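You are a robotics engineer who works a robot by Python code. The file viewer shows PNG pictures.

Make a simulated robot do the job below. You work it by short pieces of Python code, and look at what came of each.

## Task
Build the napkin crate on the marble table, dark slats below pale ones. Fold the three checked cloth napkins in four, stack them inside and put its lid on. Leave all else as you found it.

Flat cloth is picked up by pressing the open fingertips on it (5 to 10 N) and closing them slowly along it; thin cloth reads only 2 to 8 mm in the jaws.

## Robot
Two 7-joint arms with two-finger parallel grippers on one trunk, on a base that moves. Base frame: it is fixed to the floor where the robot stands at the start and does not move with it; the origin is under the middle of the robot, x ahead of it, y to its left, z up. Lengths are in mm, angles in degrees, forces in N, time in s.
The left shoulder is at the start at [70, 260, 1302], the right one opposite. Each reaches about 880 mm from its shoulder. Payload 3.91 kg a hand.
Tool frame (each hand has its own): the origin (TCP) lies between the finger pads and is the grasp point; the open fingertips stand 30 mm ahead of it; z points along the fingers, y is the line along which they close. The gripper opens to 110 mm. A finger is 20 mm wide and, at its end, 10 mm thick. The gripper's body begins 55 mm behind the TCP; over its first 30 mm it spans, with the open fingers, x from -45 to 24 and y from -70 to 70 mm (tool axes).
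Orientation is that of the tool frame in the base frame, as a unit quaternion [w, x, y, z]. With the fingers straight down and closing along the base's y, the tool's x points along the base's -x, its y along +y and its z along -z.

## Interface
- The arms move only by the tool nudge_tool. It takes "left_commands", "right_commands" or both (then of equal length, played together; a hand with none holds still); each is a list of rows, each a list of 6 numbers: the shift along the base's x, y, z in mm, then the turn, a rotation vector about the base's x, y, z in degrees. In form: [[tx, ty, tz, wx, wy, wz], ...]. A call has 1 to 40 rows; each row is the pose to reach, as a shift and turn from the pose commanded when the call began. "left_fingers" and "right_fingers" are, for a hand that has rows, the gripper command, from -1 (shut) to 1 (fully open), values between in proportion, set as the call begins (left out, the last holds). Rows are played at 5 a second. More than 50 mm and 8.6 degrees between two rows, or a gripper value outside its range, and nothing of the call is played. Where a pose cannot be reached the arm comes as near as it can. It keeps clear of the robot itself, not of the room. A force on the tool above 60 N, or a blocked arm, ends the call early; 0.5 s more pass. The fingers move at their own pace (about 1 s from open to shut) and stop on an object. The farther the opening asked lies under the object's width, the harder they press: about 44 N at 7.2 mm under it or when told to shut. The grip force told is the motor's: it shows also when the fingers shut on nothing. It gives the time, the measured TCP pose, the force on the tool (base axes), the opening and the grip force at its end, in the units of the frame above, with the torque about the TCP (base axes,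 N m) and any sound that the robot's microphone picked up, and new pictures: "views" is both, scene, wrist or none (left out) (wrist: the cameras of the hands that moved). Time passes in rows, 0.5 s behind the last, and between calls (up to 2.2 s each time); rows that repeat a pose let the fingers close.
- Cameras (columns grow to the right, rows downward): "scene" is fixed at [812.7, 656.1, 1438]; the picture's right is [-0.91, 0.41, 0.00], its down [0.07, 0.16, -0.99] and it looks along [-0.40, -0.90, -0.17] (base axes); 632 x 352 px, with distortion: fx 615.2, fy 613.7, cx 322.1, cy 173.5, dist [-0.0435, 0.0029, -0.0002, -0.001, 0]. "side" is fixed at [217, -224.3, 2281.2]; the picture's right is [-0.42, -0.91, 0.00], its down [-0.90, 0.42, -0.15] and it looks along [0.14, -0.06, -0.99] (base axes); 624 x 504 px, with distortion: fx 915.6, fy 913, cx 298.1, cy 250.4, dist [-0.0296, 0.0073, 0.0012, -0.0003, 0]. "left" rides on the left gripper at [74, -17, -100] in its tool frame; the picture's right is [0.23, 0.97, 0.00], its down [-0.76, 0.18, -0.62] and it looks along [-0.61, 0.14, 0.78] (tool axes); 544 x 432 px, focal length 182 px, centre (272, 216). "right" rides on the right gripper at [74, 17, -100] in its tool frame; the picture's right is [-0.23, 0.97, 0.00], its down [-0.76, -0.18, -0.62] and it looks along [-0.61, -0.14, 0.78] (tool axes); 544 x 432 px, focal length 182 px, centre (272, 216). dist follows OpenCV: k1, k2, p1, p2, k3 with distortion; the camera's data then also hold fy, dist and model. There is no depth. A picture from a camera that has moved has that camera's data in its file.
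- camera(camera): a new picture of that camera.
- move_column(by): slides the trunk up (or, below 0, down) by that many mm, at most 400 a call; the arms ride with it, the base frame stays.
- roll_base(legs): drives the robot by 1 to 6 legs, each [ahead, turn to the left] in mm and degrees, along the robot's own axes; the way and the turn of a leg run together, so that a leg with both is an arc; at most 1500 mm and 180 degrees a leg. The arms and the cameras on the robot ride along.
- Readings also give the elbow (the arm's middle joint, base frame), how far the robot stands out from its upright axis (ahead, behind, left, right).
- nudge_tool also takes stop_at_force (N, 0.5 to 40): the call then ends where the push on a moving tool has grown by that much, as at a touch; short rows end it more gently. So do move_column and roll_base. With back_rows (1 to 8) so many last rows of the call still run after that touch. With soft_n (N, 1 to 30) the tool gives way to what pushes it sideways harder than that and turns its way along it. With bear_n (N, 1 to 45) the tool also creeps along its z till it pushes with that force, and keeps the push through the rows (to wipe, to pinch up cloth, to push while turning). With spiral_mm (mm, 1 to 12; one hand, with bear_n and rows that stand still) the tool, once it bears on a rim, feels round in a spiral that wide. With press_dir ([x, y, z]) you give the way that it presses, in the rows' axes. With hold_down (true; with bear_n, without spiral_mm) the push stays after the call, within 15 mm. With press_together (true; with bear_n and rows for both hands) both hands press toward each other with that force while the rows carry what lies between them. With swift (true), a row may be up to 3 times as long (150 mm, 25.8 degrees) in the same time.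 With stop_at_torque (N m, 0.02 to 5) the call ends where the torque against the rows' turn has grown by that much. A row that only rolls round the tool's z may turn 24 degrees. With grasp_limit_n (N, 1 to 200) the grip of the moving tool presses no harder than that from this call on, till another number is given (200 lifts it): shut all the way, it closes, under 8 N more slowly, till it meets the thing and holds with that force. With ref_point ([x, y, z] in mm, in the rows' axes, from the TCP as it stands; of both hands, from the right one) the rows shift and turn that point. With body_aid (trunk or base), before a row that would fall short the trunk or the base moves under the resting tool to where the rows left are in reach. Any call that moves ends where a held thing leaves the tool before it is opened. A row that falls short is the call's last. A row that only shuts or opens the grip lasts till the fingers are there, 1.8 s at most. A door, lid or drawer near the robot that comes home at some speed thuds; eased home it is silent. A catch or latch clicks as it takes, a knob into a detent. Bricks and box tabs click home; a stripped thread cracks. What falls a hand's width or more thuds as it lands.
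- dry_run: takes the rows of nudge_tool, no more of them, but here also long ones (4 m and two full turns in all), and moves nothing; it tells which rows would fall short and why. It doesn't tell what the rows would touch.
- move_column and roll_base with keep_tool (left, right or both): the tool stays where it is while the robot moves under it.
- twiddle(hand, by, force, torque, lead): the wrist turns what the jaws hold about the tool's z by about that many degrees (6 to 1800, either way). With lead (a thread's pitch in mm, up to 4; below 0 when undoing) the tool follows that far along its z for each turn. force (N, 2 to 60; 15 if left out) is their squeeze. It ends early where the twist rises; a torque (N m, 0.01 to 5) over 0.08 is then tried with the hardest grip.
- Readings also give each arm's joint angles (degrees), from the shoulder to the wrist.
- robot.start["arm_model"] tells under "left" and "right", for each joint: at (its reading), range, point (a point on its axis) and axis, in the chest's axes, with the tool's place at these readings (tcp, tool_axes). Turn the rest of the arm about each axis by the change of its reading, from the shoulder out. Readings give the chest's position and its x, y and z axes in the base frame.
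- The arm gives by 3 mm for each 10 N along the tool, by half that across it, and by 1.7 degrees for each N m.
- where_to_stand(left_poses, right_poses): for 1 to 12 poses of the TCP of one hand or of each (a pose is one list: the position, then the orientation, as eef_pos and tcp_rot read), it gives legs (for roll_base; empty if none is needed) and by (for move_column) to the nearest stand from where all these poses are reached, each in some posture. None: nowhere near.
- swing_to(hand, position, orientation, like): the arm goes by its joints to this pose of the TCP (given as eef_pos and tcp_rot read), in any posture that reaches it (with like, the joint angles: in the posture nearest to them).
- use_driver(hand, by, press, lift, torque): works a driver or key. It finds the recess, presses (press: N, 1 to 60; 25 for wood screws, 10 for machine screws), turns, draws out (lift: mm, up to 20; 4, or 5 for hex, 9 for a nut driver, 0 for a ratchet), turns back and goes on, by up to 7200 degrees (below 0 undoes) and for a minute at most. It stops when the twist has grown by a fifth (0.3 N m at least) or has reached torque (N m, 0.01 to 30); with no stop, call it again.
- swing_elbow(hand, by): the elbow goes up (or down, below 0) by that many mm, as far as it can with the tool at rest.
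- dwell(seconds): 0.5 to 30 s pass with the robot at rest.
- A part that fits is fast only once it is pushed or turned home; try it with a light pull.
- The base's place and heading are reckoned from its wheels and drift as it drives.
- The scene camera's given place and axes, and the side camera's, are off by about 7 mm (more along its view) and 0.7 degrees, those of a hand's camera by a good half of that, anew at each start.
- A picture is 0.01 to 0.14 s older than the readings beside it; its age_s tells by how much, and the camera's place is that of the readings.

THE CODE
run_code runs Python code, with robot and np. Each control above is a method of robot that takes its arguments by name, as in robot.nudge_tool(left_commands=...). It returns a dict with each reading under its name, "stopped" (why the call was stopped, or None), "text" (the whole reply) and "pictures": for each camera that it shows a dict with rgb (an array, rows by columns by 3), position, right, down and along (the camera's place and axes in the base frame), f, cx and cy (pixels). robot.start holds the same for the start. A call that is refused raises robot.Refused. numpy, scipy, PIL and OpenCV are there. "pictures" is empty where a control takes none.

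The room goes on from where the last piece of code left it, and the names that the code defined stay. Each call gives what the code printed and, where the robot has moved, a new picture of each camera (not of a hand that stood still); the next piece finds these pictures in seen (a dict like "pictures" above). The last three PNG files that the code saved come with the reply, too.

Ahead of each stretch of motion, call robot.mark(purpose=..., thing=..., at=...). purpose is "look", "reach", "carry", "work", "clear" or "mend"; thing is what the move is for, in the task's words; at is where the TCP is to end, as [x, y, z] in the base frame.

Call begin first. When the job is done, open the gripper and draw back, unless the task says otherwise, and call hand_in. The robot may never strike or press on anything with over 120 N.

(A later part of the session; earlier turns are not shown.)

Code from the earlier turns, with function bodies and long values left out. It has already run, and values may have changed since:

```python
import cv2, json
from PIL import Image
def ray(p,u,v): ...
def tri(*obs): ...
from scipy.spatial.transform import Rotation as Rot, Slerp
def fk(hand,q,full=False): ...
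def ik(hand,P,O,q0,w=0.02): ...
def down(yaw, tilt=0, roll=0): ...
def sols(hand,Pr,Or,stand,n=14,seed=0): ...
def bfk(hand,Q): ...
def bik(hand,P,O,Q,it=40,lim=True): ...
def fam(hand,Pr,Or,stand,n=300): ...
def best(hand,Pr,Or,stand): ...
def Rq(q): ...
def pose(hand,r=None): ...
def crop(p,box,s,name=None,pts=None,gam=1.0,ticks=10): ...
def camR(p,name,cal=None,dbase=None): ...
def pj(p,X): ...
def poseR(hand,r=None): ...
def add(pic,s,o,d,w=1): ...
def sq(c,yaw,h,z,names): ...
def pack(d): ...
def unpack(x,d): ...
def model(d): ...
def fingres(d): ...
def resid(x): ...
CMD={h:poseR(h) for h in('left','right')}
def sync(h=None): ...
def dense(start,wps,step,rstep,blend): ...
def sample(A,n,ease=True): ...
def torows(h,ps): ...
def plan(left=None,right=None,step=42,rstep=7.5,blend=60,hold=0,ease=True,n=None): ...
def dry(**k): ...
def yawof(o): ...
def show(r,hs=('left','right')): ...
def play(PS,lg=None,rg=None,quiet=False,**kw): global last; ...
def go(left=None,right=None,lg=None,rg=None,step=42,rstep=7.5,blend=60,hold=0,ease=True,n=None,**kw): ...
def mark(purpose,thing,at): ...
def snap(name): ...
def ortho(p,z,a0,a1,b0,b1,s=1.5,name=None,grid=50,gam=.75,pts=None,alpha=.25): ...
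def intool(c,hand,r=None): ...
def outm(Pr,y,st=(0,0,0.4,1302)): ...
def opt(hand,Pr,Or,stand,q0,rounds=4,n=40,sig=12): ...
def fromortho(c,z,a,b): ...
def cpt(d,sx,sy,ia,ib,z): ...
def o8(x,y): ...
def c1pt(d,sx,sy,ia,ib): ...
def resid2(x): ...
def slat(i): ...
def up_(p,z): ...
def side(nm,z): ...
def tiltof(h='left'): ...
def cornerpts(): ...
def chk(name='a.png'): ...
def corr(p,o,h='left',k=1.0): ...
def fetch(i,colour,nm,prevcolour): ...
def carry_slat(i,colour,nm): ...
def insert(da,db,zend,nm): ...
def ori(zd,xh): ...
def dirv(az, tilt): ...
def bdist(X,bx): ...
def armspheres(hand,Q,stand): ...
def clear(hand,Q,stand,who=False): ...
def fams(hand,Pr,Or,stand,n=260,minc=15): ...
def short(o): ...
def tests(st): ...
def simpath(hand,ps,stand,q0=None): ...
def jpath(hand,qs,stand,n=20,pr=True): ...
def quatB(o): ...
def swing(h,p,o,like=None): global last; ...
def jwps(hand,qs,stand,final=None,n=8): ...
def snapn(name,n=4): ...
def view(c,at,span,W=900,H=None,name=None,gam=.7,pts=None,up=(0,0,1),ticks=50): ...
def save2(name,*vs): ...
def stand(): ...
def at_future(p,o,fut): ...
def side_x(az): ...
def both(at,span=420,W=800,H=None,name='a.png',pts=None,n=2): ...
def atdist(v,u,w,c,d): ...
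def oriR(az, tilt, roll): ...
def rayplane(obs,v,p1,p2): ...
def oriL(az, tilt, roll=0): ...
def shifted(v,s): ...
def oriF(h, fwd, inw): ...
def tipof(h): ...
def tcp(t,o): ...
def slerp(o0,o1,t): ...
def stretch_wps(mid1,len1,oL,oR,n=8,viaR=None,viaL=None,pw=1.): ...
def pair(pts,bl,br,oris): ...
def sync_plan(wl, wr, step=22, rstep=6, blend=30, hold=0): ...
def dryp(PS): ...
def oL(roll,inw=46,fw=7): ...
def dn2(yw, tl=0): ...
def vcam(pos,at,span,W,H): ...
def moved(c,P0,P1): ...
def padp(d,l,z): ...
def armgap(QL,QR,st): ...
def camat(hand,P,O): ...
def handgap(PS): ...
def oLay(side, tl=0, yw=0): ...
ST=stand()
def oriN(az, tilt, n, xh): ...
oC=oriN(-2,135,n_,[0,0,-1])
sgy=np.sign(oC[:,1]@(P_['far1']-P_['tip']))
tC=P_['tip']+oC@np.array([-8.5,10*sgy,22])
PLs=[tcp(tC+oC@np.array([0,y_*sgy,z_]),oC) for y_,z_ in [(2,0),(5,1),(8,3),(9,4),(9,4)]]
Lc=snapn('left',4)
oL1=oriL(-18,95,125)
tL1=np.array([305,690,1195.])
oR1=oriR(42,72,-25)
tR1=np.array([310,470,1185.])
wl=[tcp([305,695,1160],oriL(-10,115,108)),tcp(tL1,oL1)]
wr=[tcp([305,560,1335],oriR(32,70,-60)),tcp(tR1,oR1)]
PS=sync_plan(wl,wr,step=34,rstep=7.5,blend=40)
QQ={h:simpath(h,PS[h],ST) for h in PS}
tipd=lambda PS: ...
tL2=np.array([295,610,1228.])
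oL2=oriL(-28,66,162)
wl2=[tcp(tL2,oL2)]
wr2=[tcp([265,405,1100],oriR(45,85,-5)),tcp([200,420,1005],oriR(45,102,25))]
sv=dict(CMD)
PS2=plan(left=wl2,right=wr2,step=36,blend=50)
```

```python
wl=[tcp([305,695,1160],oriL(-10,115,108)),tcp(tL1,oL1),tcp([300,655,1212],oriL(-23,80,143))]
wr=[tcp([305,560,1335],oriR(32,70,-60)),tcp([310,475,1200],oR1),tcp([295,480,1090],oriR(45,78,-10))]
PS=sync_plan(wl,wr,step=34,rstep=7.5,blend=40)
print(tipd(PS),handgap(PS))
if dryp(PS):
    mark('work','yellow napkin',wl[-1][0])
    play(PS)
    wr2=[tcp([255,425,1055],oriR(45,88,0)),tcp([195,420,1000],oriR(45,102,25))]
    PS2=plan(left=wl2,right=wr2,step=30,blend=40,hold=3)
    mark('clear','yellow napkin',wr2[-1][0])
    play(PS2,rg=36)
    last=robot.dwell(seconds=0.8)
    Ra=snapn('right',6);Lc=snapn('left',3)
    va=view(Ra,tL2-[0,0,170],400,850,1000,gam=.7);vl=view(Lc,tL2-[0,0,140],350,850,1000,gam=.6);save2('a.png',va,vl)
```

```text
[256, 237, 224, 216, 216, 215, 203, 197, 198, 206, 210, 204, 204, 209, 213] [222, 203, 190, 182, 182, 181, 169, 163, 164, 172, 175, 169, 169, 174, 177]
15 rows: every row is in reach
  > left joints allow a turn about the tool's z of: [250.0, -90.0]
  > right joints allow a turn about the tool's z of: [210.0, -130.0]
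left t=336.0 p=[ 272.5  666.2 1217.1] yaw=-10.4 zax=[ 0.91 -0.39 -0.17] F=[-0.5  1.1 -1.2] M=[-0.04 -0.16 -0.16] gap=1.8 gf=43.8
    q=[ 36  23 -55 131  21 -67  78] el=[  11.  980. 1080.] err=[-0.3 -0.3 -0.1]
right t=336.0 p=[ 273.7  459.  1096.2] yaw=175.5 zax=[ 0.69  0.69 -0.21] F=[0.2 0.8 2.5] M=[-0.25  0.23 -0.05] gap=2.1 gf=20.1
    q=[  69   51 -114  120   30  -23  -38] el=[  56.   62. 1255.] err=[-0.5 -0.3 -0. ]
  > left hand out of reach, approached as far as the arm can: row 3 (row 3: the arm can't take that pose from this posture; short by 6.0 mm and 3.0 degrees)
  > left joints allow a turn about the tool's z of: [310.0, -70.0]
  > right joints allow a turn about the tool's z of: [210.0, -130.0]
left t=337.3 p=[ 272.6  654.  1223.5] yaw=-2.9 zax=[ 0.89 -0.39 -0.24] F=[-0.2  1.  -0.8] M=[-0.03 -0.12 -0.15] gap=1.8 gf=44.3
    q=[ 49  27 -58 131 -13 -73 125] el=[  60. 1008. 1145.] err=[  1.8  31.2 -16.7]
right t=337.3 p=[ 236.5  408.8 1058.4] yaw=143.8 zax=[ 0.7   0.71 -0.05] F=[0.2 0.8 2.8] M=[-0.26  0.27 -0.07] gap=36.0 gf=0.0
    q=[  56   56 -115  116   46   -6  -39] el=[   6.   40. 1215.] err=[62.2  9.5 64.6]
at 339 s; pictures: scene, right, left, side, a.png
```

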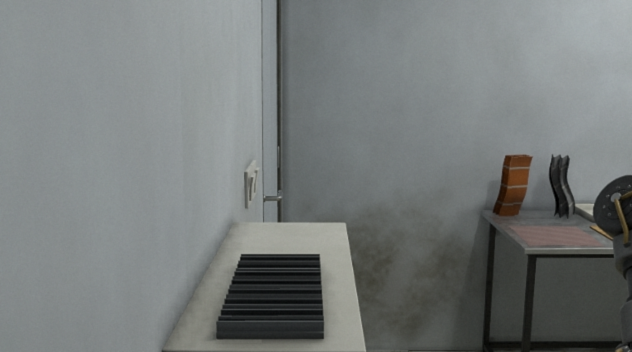

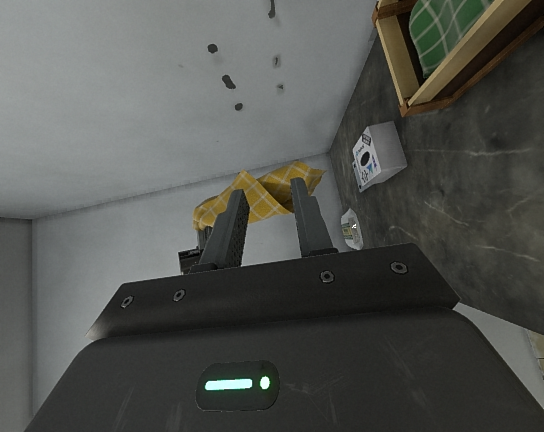

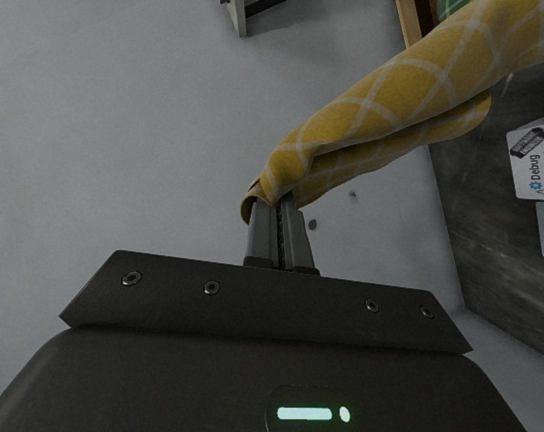

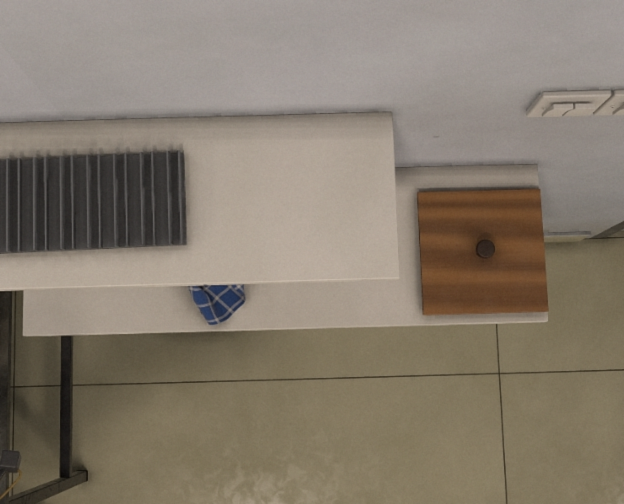

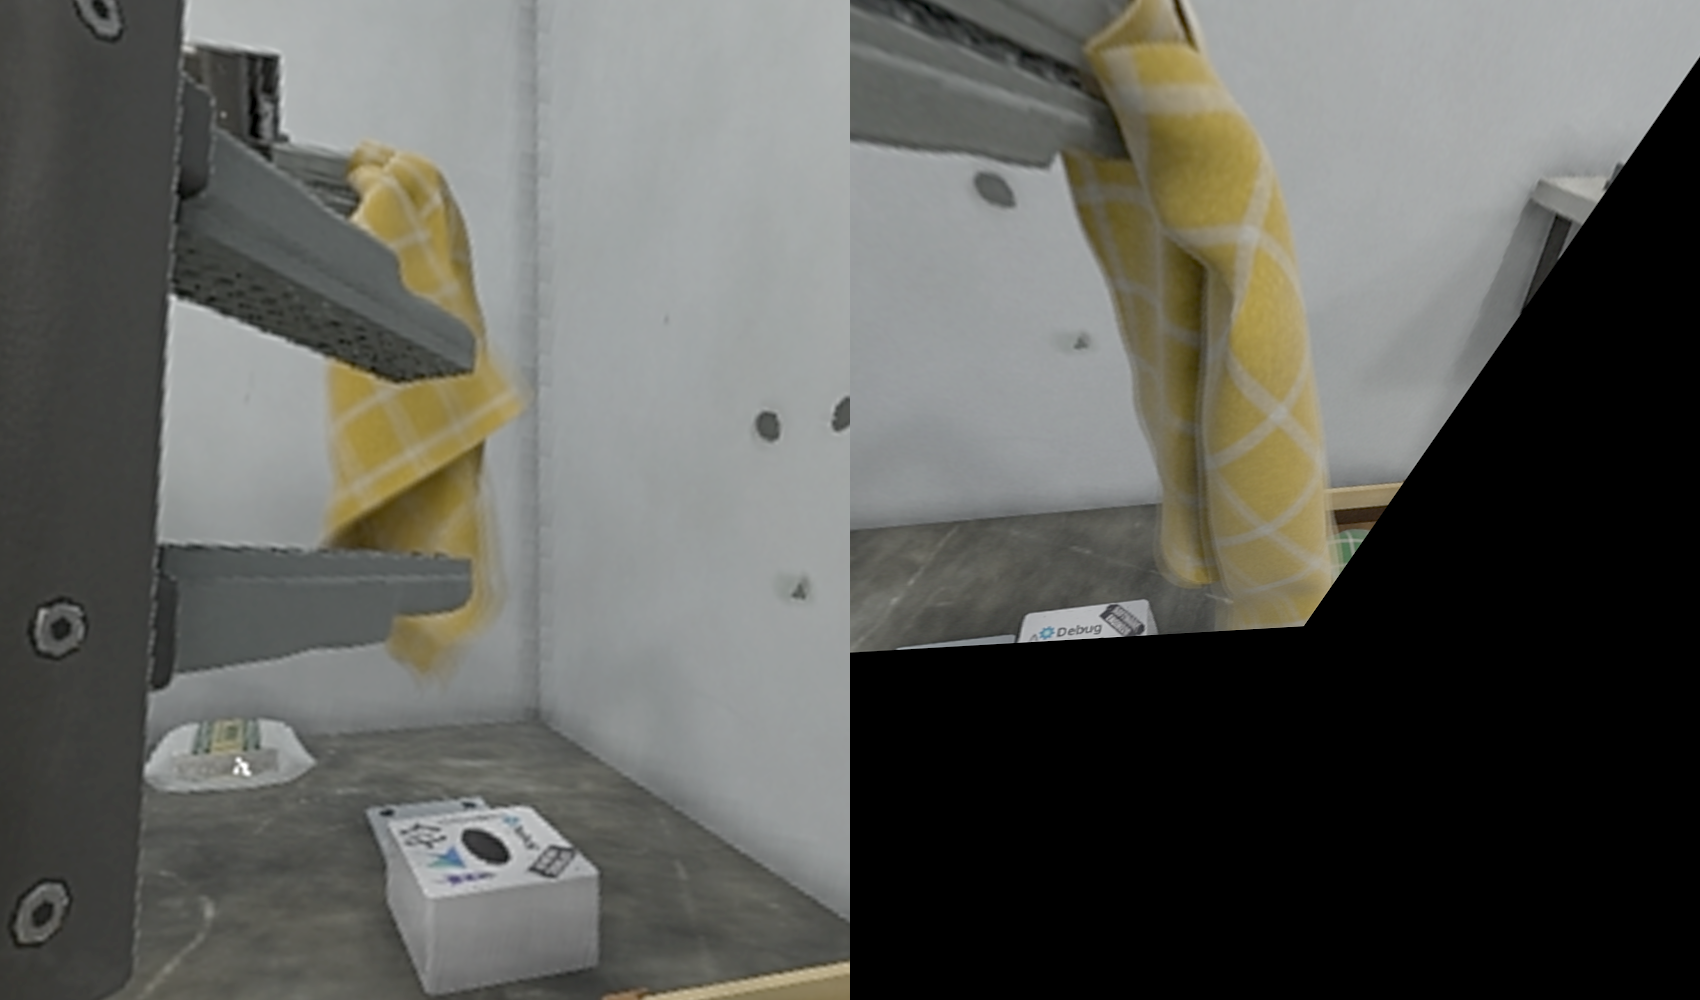

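```python
sync()
Ra=snapn('right',6);Lc=snapn('left',4);tl_=tipof('left');print(tl_,CMD['left'][1].round(2),Ra['position'])
va=view(Ra,tl_-[0,0,160],330,800,1100,gam=.7);vl=view(Lc,tl_-[0,0,10],120,900,1100,gam=.6);save2('a.png',va,vl)
```

```text
[ 298.85  641.85 1216.56] [[-0.46  0.03  0.89]
 [-0.72  0.57 -0.39]
 [-0.52 -0.82 -0.24]] [ 217.12  285.67 1043.9 ]
at 341 s; pictures: a.png
```

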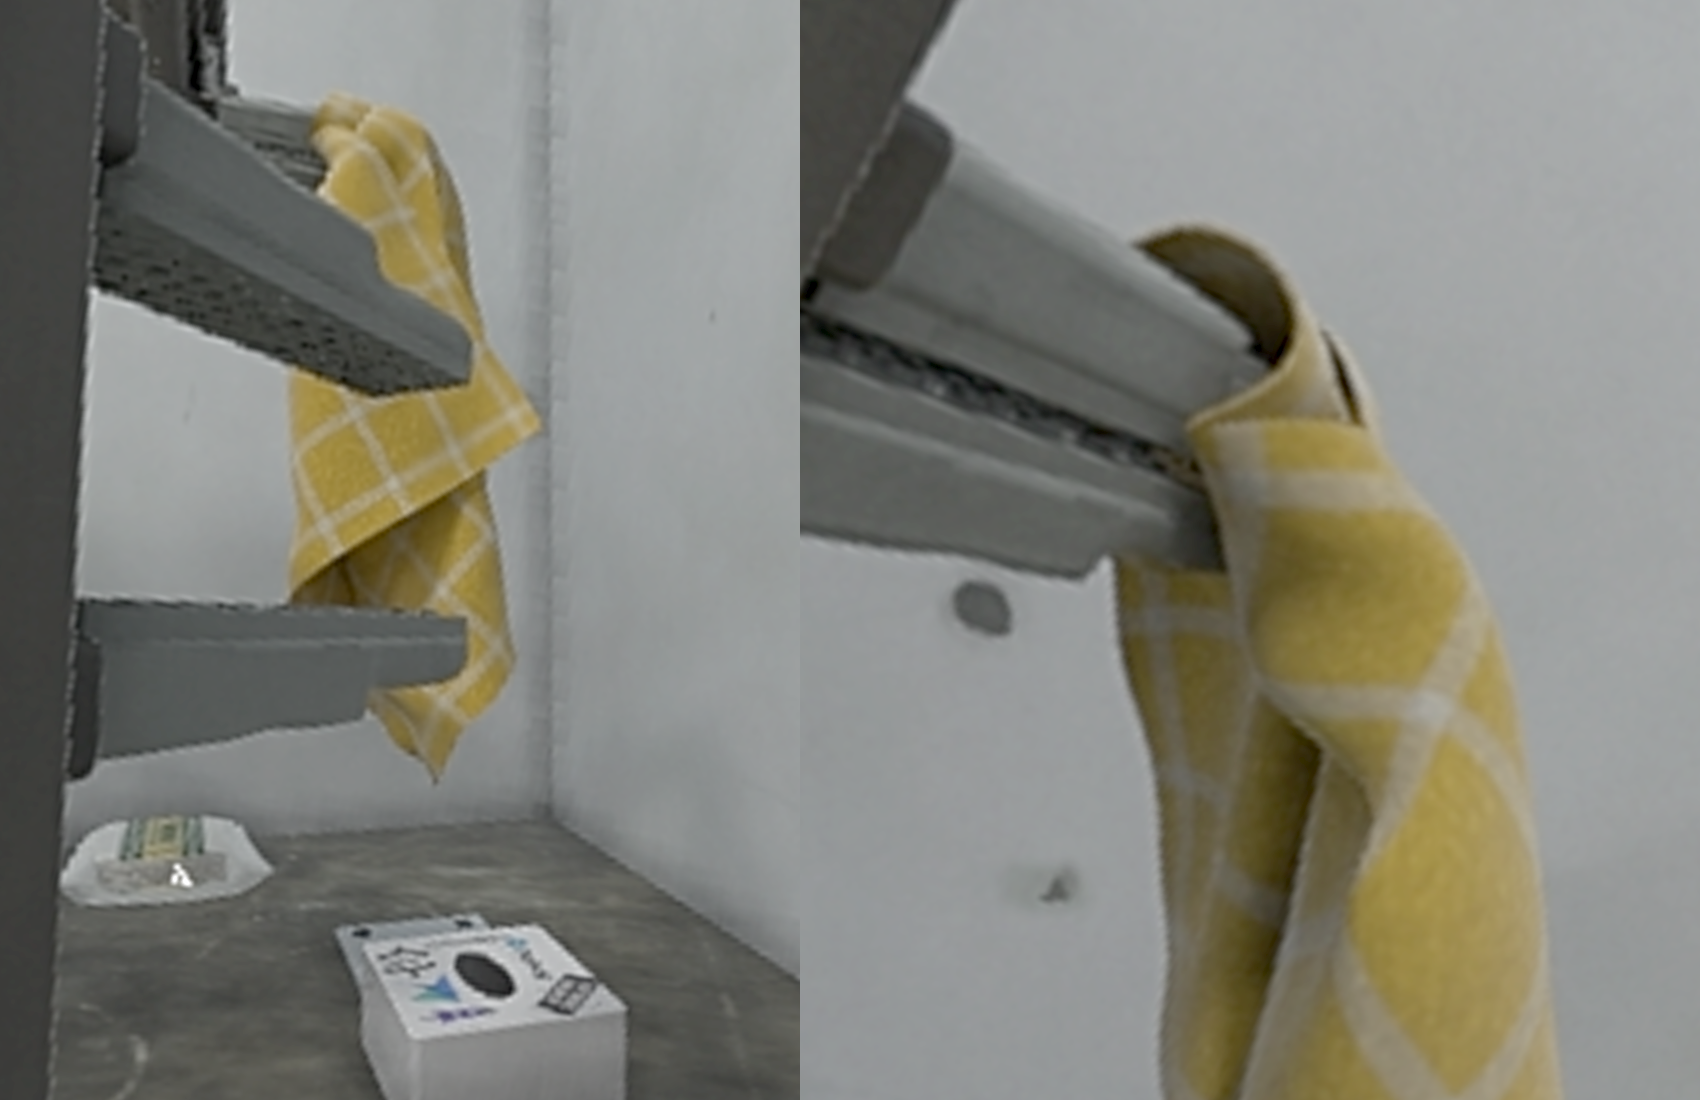

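```python
PL0=CMD['left'];vA=view(Ra,tl_+[20,-20,-150],200,800,1000,gam=.7,name='a.png')
o_,d_=ray(va,541,425);s_=((tl_-o_)[:2]@d_[:2])/(d_[:2]@d_[:2]);X0=o_+(s_-30)*d_;print(X0.round())
def yawed(P,ang,tip):
    O=Rot.from_euler('z',ang,degrees=True).as_matrix()@P[1];return tcp(tip,O)
PL1=yawed(PL0,-88,[250,650,1216]);X1=PL1[1]@PL0[1].T@(X0-PL0[0])+PL1[0];print(X1.round())
oS=oriR(75,102,90);preR=tcp(X1-105*oS[:,2],oS)
print(fams('left',*PL1,ST,n=150));print(fams('right',*preR,ST,n=150));print(fams('right',*tcp(X1+22*oS[:,2],oS),ST,n=150))
PS=plan(left=[yawed(PL0,-40,[285,665,1216]),PL1],right=[preR],step=30,rstep=6.5,blend=40)
ok=dryp(PS);QQ={h:simpath(h,PS[h],ST) for h in PS}
for h in PS: print(QQ[h][::3].round().astype(int),QQ[h][-1].round(),clear(h,QQ[h][:,:7],ST,True))
```

```text
[ 341.  593. 1102.]
[ 202.  606. 1101.]
{'OUT': (54, array([ 86,  34, -92,  84, -29,  59, 117]), array([ 111, 1050, 1334]), 167), 'DN': (10, array([ 72,  27, -58,  76, -73,  48,  92]), array([ 120, 1013, 1268]), 203)}
{'DN': (36, array([  4,  32, -18, 108, -40,  28,  31]), array([-132,  142, 1035]), 162), 'IN': (35, array([  50,   51, -108,  108,   37,   28,   54]), array([  14,   63, 1185]), 194)}
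{'DN': (39, array([ 14,  17, -26, 105, -40,  13,  30]), array([ -76,  235, 1010]), 98), 'IN': (38, array([  55,   35, -105,  105,   34,   14,   55]), array([  76,  147, 1164]), 198)}
17 rows: every row is in reach
[[ 53  30 -59 131 -23 -68 136   0]
 [ 55  39 -57 127 -29 -39 139   0]
 [ 57  45 -56 119 -31 -11 135   0]
 [ 61  43 -58 109 -36  13 128   0]
 [ 68  39 -62  96 -44  34 118   0]
 [ 77  33 -72  83 -53  52 105   0]] [ 78.  32. -74.  81. -54.  55. 103.   0.] {}
[[  56   56 -115  116   45   -5  -35    0]
 [  59   57 -115  116   39    0  -16    0]
 [  59   57 -115  115   35    6    3    0]
 [  58   55 -114  113   34   14   21    0]
 [  56   53 -112  111   35   21   38    0]
 [  52   51 -110  108   38   27   53    0]] [  52.   50. -109.  108.   38.   28.   55.    0.] {}
at 341 s; pictures: scene, side, a.png
```

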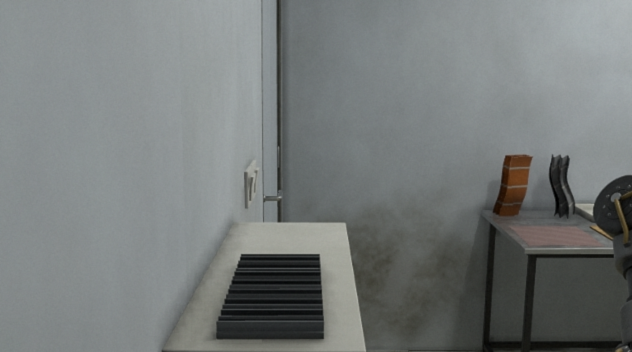

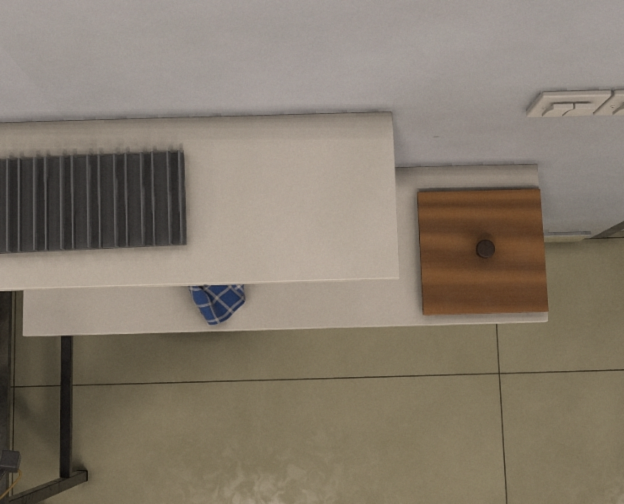

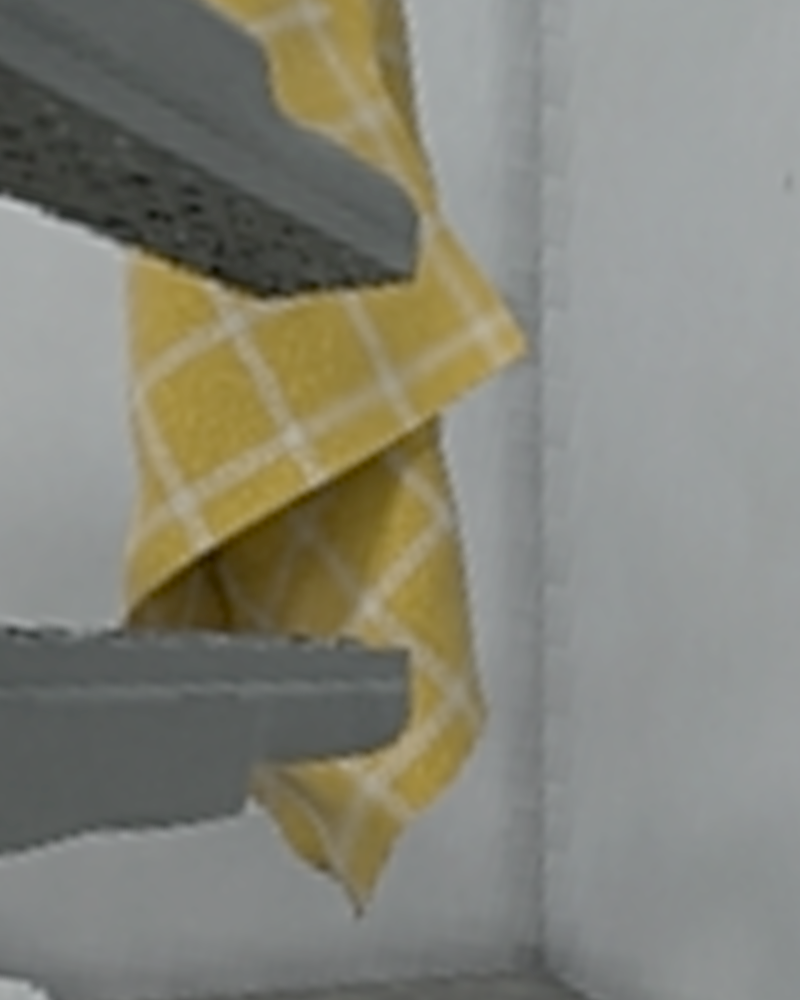

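```python
mark('reach','yellow napkin',preR[0])
play(PS)
last=robot.dwell(seconds=1.0)
Rb=snapn('right',5);Lc=snapn('left',4)
vb=view(Rb,X1+[0,15,0],220,900,1000,gam=.65,pts=[X1]);vl=view(Lc,X1+[0,15,20],220,900,1000,gam=.6,pts=[X1]);save2('a.png',vb,vl);print(Rb['position'],Lc['position'])
```

```text
> left joints allow a turn about the tool's z of: [330.0, -80.0]
  > right joints allow a turn about the tool's z of: [120.0, -230.0]
left t=344.7 p=[ 261.5  677.4 1222.8] yaw=-91.0 zax=[-0.36 -0.9  -0.24] F=[-0.1  1.  -0.6] M=[-0.05  0.02  0.09] gap=1.8 gf=44.2
    q=[ 78  32 -73  80 -55  55 102] el=[ 114. 1035. 1296.] err=[ 0.6  0.4 -0.4]
right t=344.7 p=[ 168.   478.2 1073. ] yaw=75.0 zax=[0.25 0.94 0.21] F=[1.2 1.7 3.1] M=[-0.33  0.05  0.09] gap=36.0 gf=0.1
    q=[  52   50 -110  108   38   28   55] el=[  18.   64. 1186.] err=[-0.3 -0.2 -0. ]
[127.23 404.73 978.05] [ 229.4   793.87 1223.66]
at 346 s; pictures: scene, right, left, side, a.png
```

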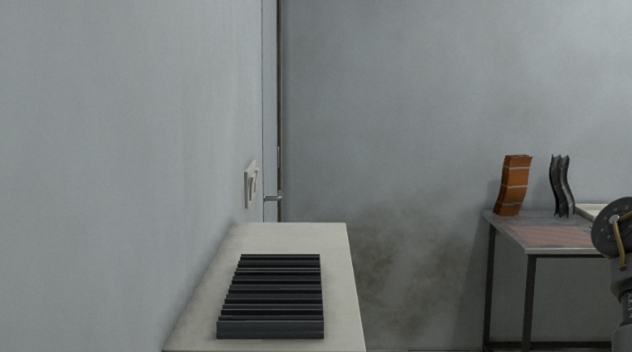

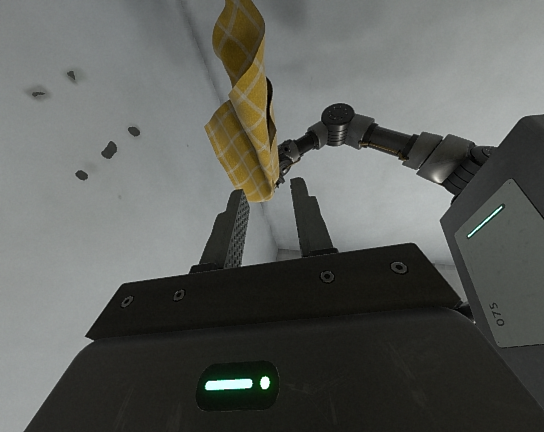

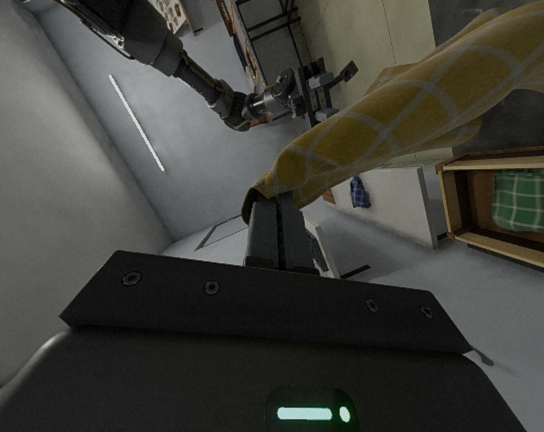

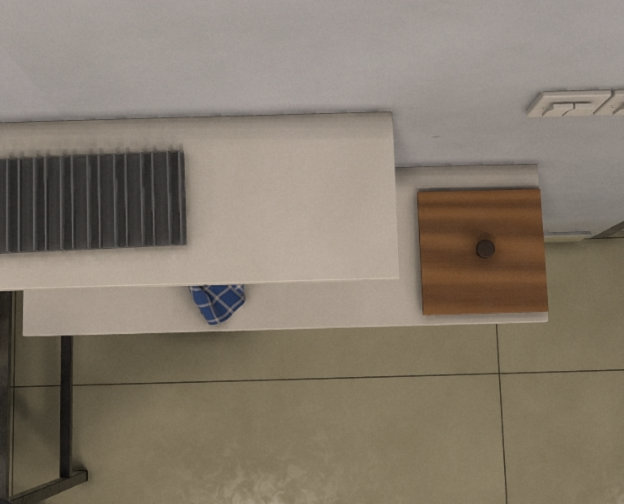

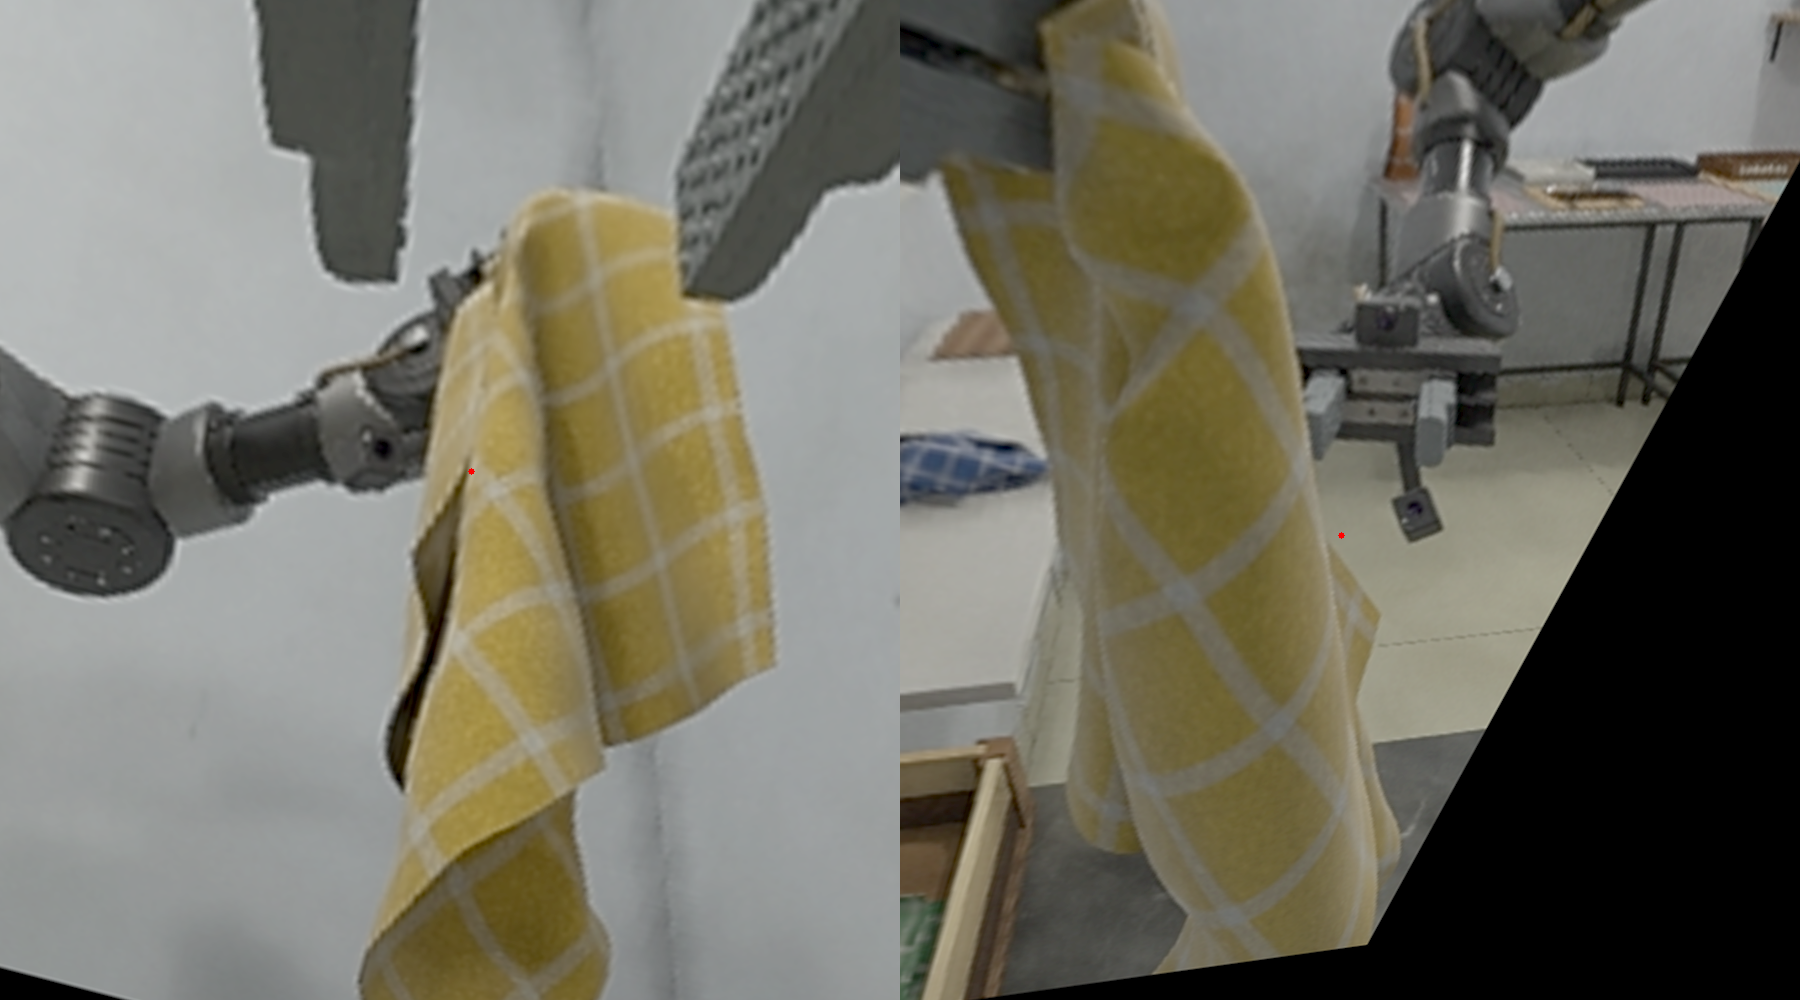

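```python
vA2=moved(vA,PL0,poseR('left'))
print(tri((vb,412,552),(vl,481,613)),tri((vb,412,552),(vA2,526,350)),tri((vl,481,613),(vA2,526,350)))
Xc=tri((vb,412,552),(vl,481,613),(vA2,526,350))[0]
zb=view(Rb,Xc,110,900,900,gam=.65,pts=[Xc]);zl=view(Lc,Xc,110,900,900,gam=.6,pts=[Xc]);save2('a.png',zb,zl)
# epipolar lines of points along both edges
def epi(v_from,u,v,v_to,img,col):
    o_,d_=ray(v_from,u,v);s0=(Xc-o_)@d_;p_=pj(v_to,np.array([o_+(s0+k)*d_ for k in (-50,50)]))
    cv2.line(img,tuple(p_[0].astype(int)),tuple(p_[1].astype(int)),col,1)
im=zb['img'].copy()
for (u,v),col in [((440,218),(255,0,0)),((412,428),(0,160,0)),((317,483),(0,0,255)),((205,552),(255,0,255))]: epi(vA2,u,v,zb,im,col)
Image.fromarray(im).save('e.png')
```

```text
(array([ 194.2,  623.3, 1086.9]), [0.4, 0.4]) (array([ 189.8,  614.7, 1090.3]), [7.4, 7.4]) (array([ 191.3,  616.1, 1091. ]), [7.9, 7.9])
at 346 s; pictures: a.png, e.png
```

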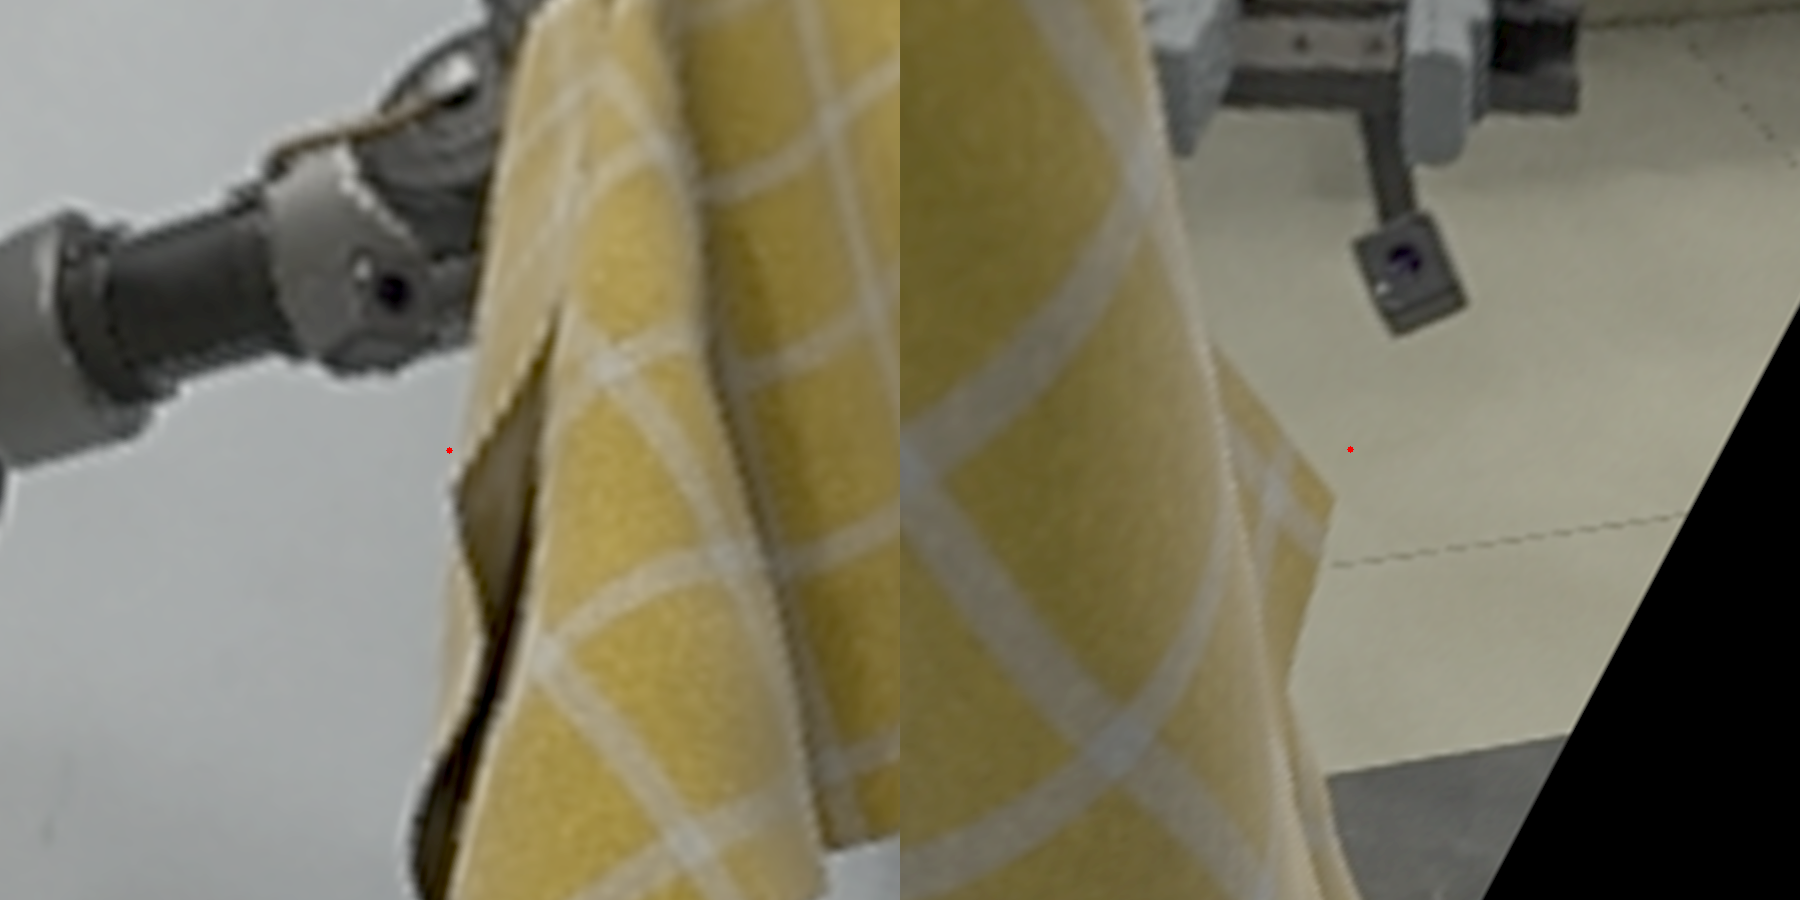

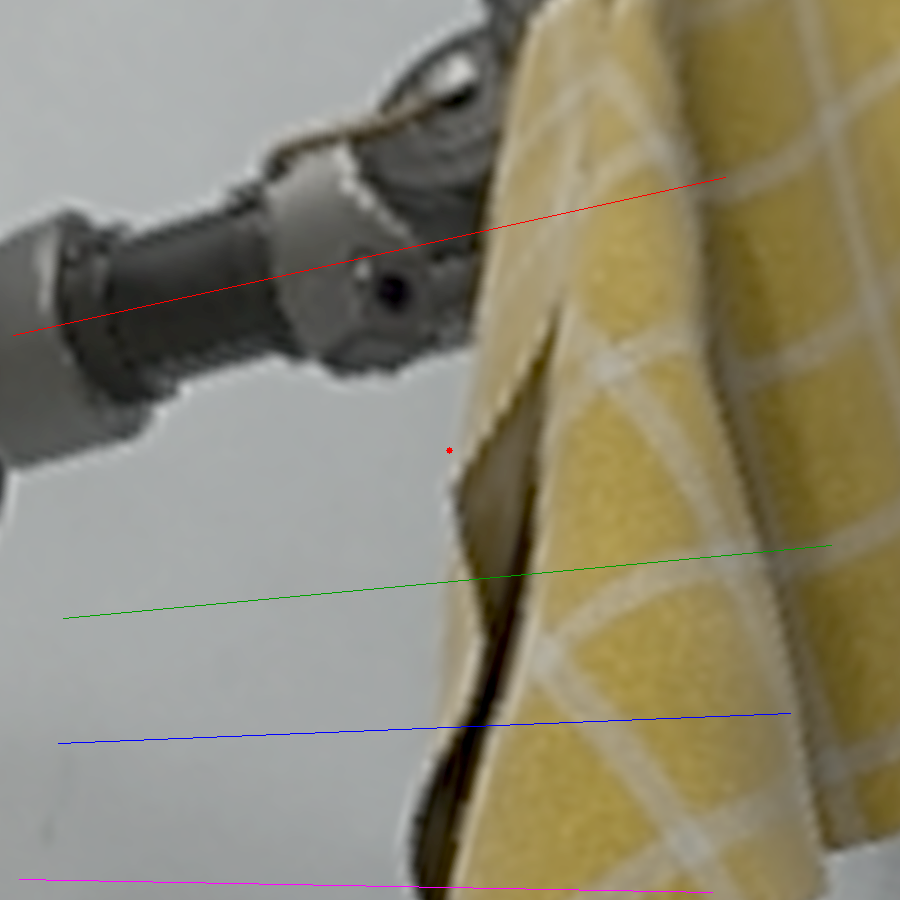

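```python
oS=oriR(72,103,90);Xc=np.array([193.2,620,1085.5]);ya=oS[:,1]*np.sign(oS[0,1])
preR=tcp(Xc-28*oS[:,2]-5*ya,oS)
mark('reach','yellow napkin',tcp(Xc+20*oS[:,2],oS)[0])
go(right=[preR],rg=24,step=24,quiet=True)
Rc=snapn('right',6);Lc=snapn('left',4)
zc=view(Rc,Xc,90,900,900,gam=.65,pts=[Xc]);zl=view(Lc,Xc,110,900,900,gam=.6,pts=[Xc]);save2('a.png',zc,zl)
```

```text
at 347 s; pictures: scene, right, side, a.png
```

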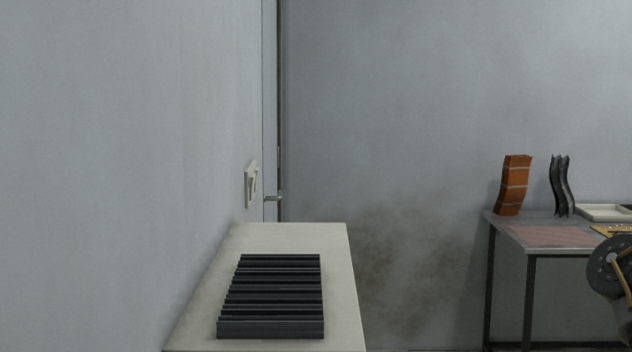

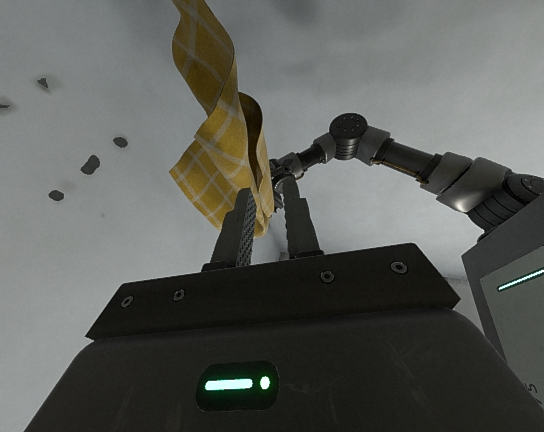

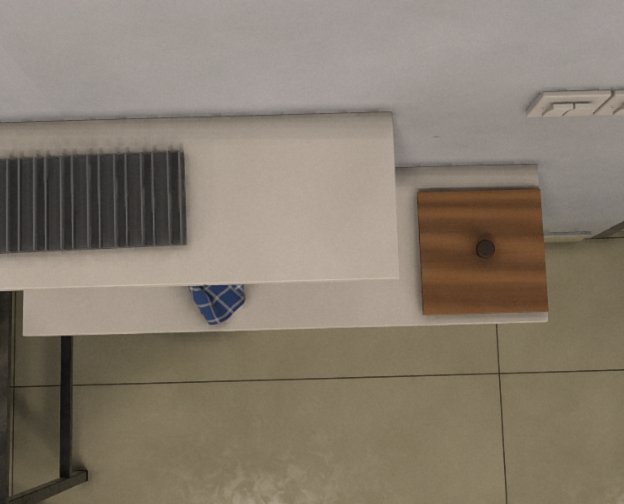

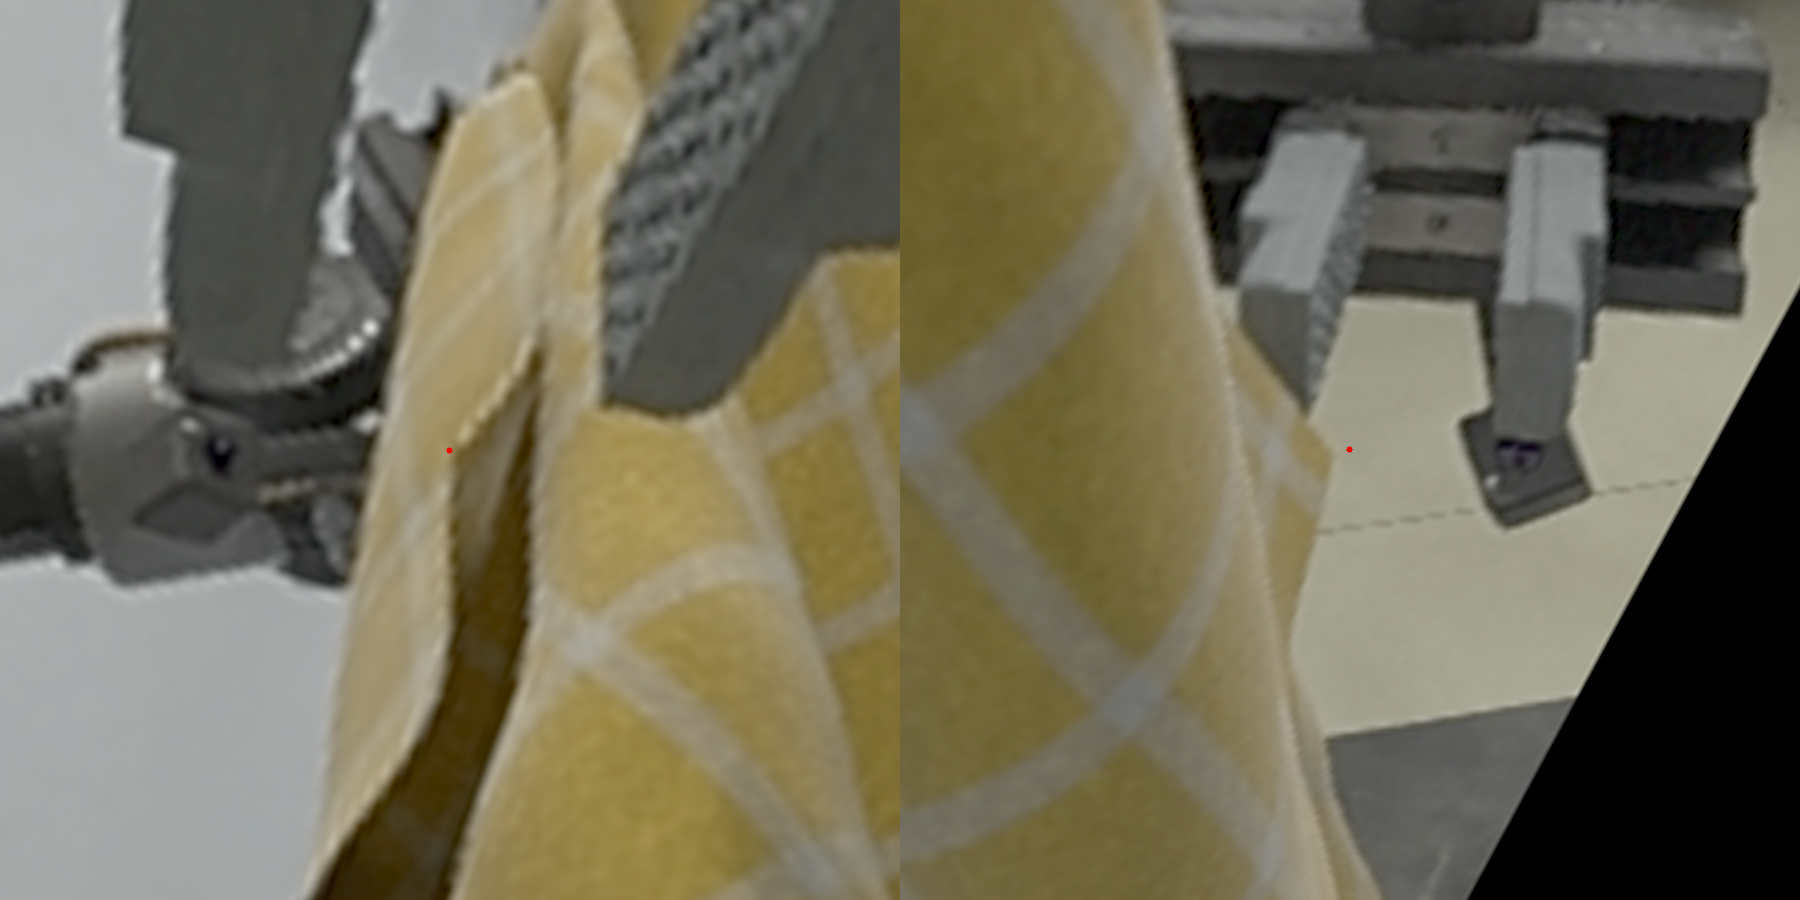

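```python
X2,e=tri((zc,452,458),(zb,453,490),(zl,432,462));print(X2,e,tri((zc,452,458),(zb,453,490)))
F_=np.stack([oS[:,2],ya,-oS[:,0]],1)
for nm,a_,b_ in [('body1',(585,645),(540,650)),('body2',(775,560),(730,555)),('body3',(590,415),(605,370)),('upedge',(535,335),(555,320)),('lowedge',(445,690),(485,660))]:
    X,e=tri((zc,*a_),(zb,*b_));print(nm,((X-X2)@F_).round(),e)
print('tips',((tipof('right')-X2)@F_).round(1))
```

```text
[ 195.1  623.5 1087. ] [0.6, 1.2, 1.1] (array([ 192.9,  619.6, 1084.4]), [0.3, 0.3])
body1 [-17.  10. -23.] [0.9, 0.9]
body2 [ -7.  32. -10.] [0.2, 0.2]
body3 [26. 21. 22.] [1.2, 1.2]
upedge [21. 13. 28.] [0.3, 0.3]
lowedge [ 13.   3. -20.] [0.1, 0.1]
tips [-32.2  -5.7  -0.6]
at 347 s; pictures: none, as the robot has not moved
```

```python
Xc=np.array([194,621.5,1086.5]);oS=oriR(57,105,90);ya=oS[:,1]*np.sign(oS[0,1]);zz=oS[:,2]
wr=[tcp(Xc-16*zz-9.5*ya,oS),tcp(Xc+22*zz-9.5*ya,oS)]
go(right=wr,step=10,rstep=6,blend=6,quiet=True)
Rc=snapn('right',4);Lc=snapn('left',4)
zc=view(Rc,Xc,90,900,900,gam=.65,pts=[Xc]);zl=view(Lc,Xc,110,900,900,gam=.6,pts=[Xc]);save2('a.png',zc,zl)
```

```text
at 350 s; pictures: scene, right, side, a.png
```

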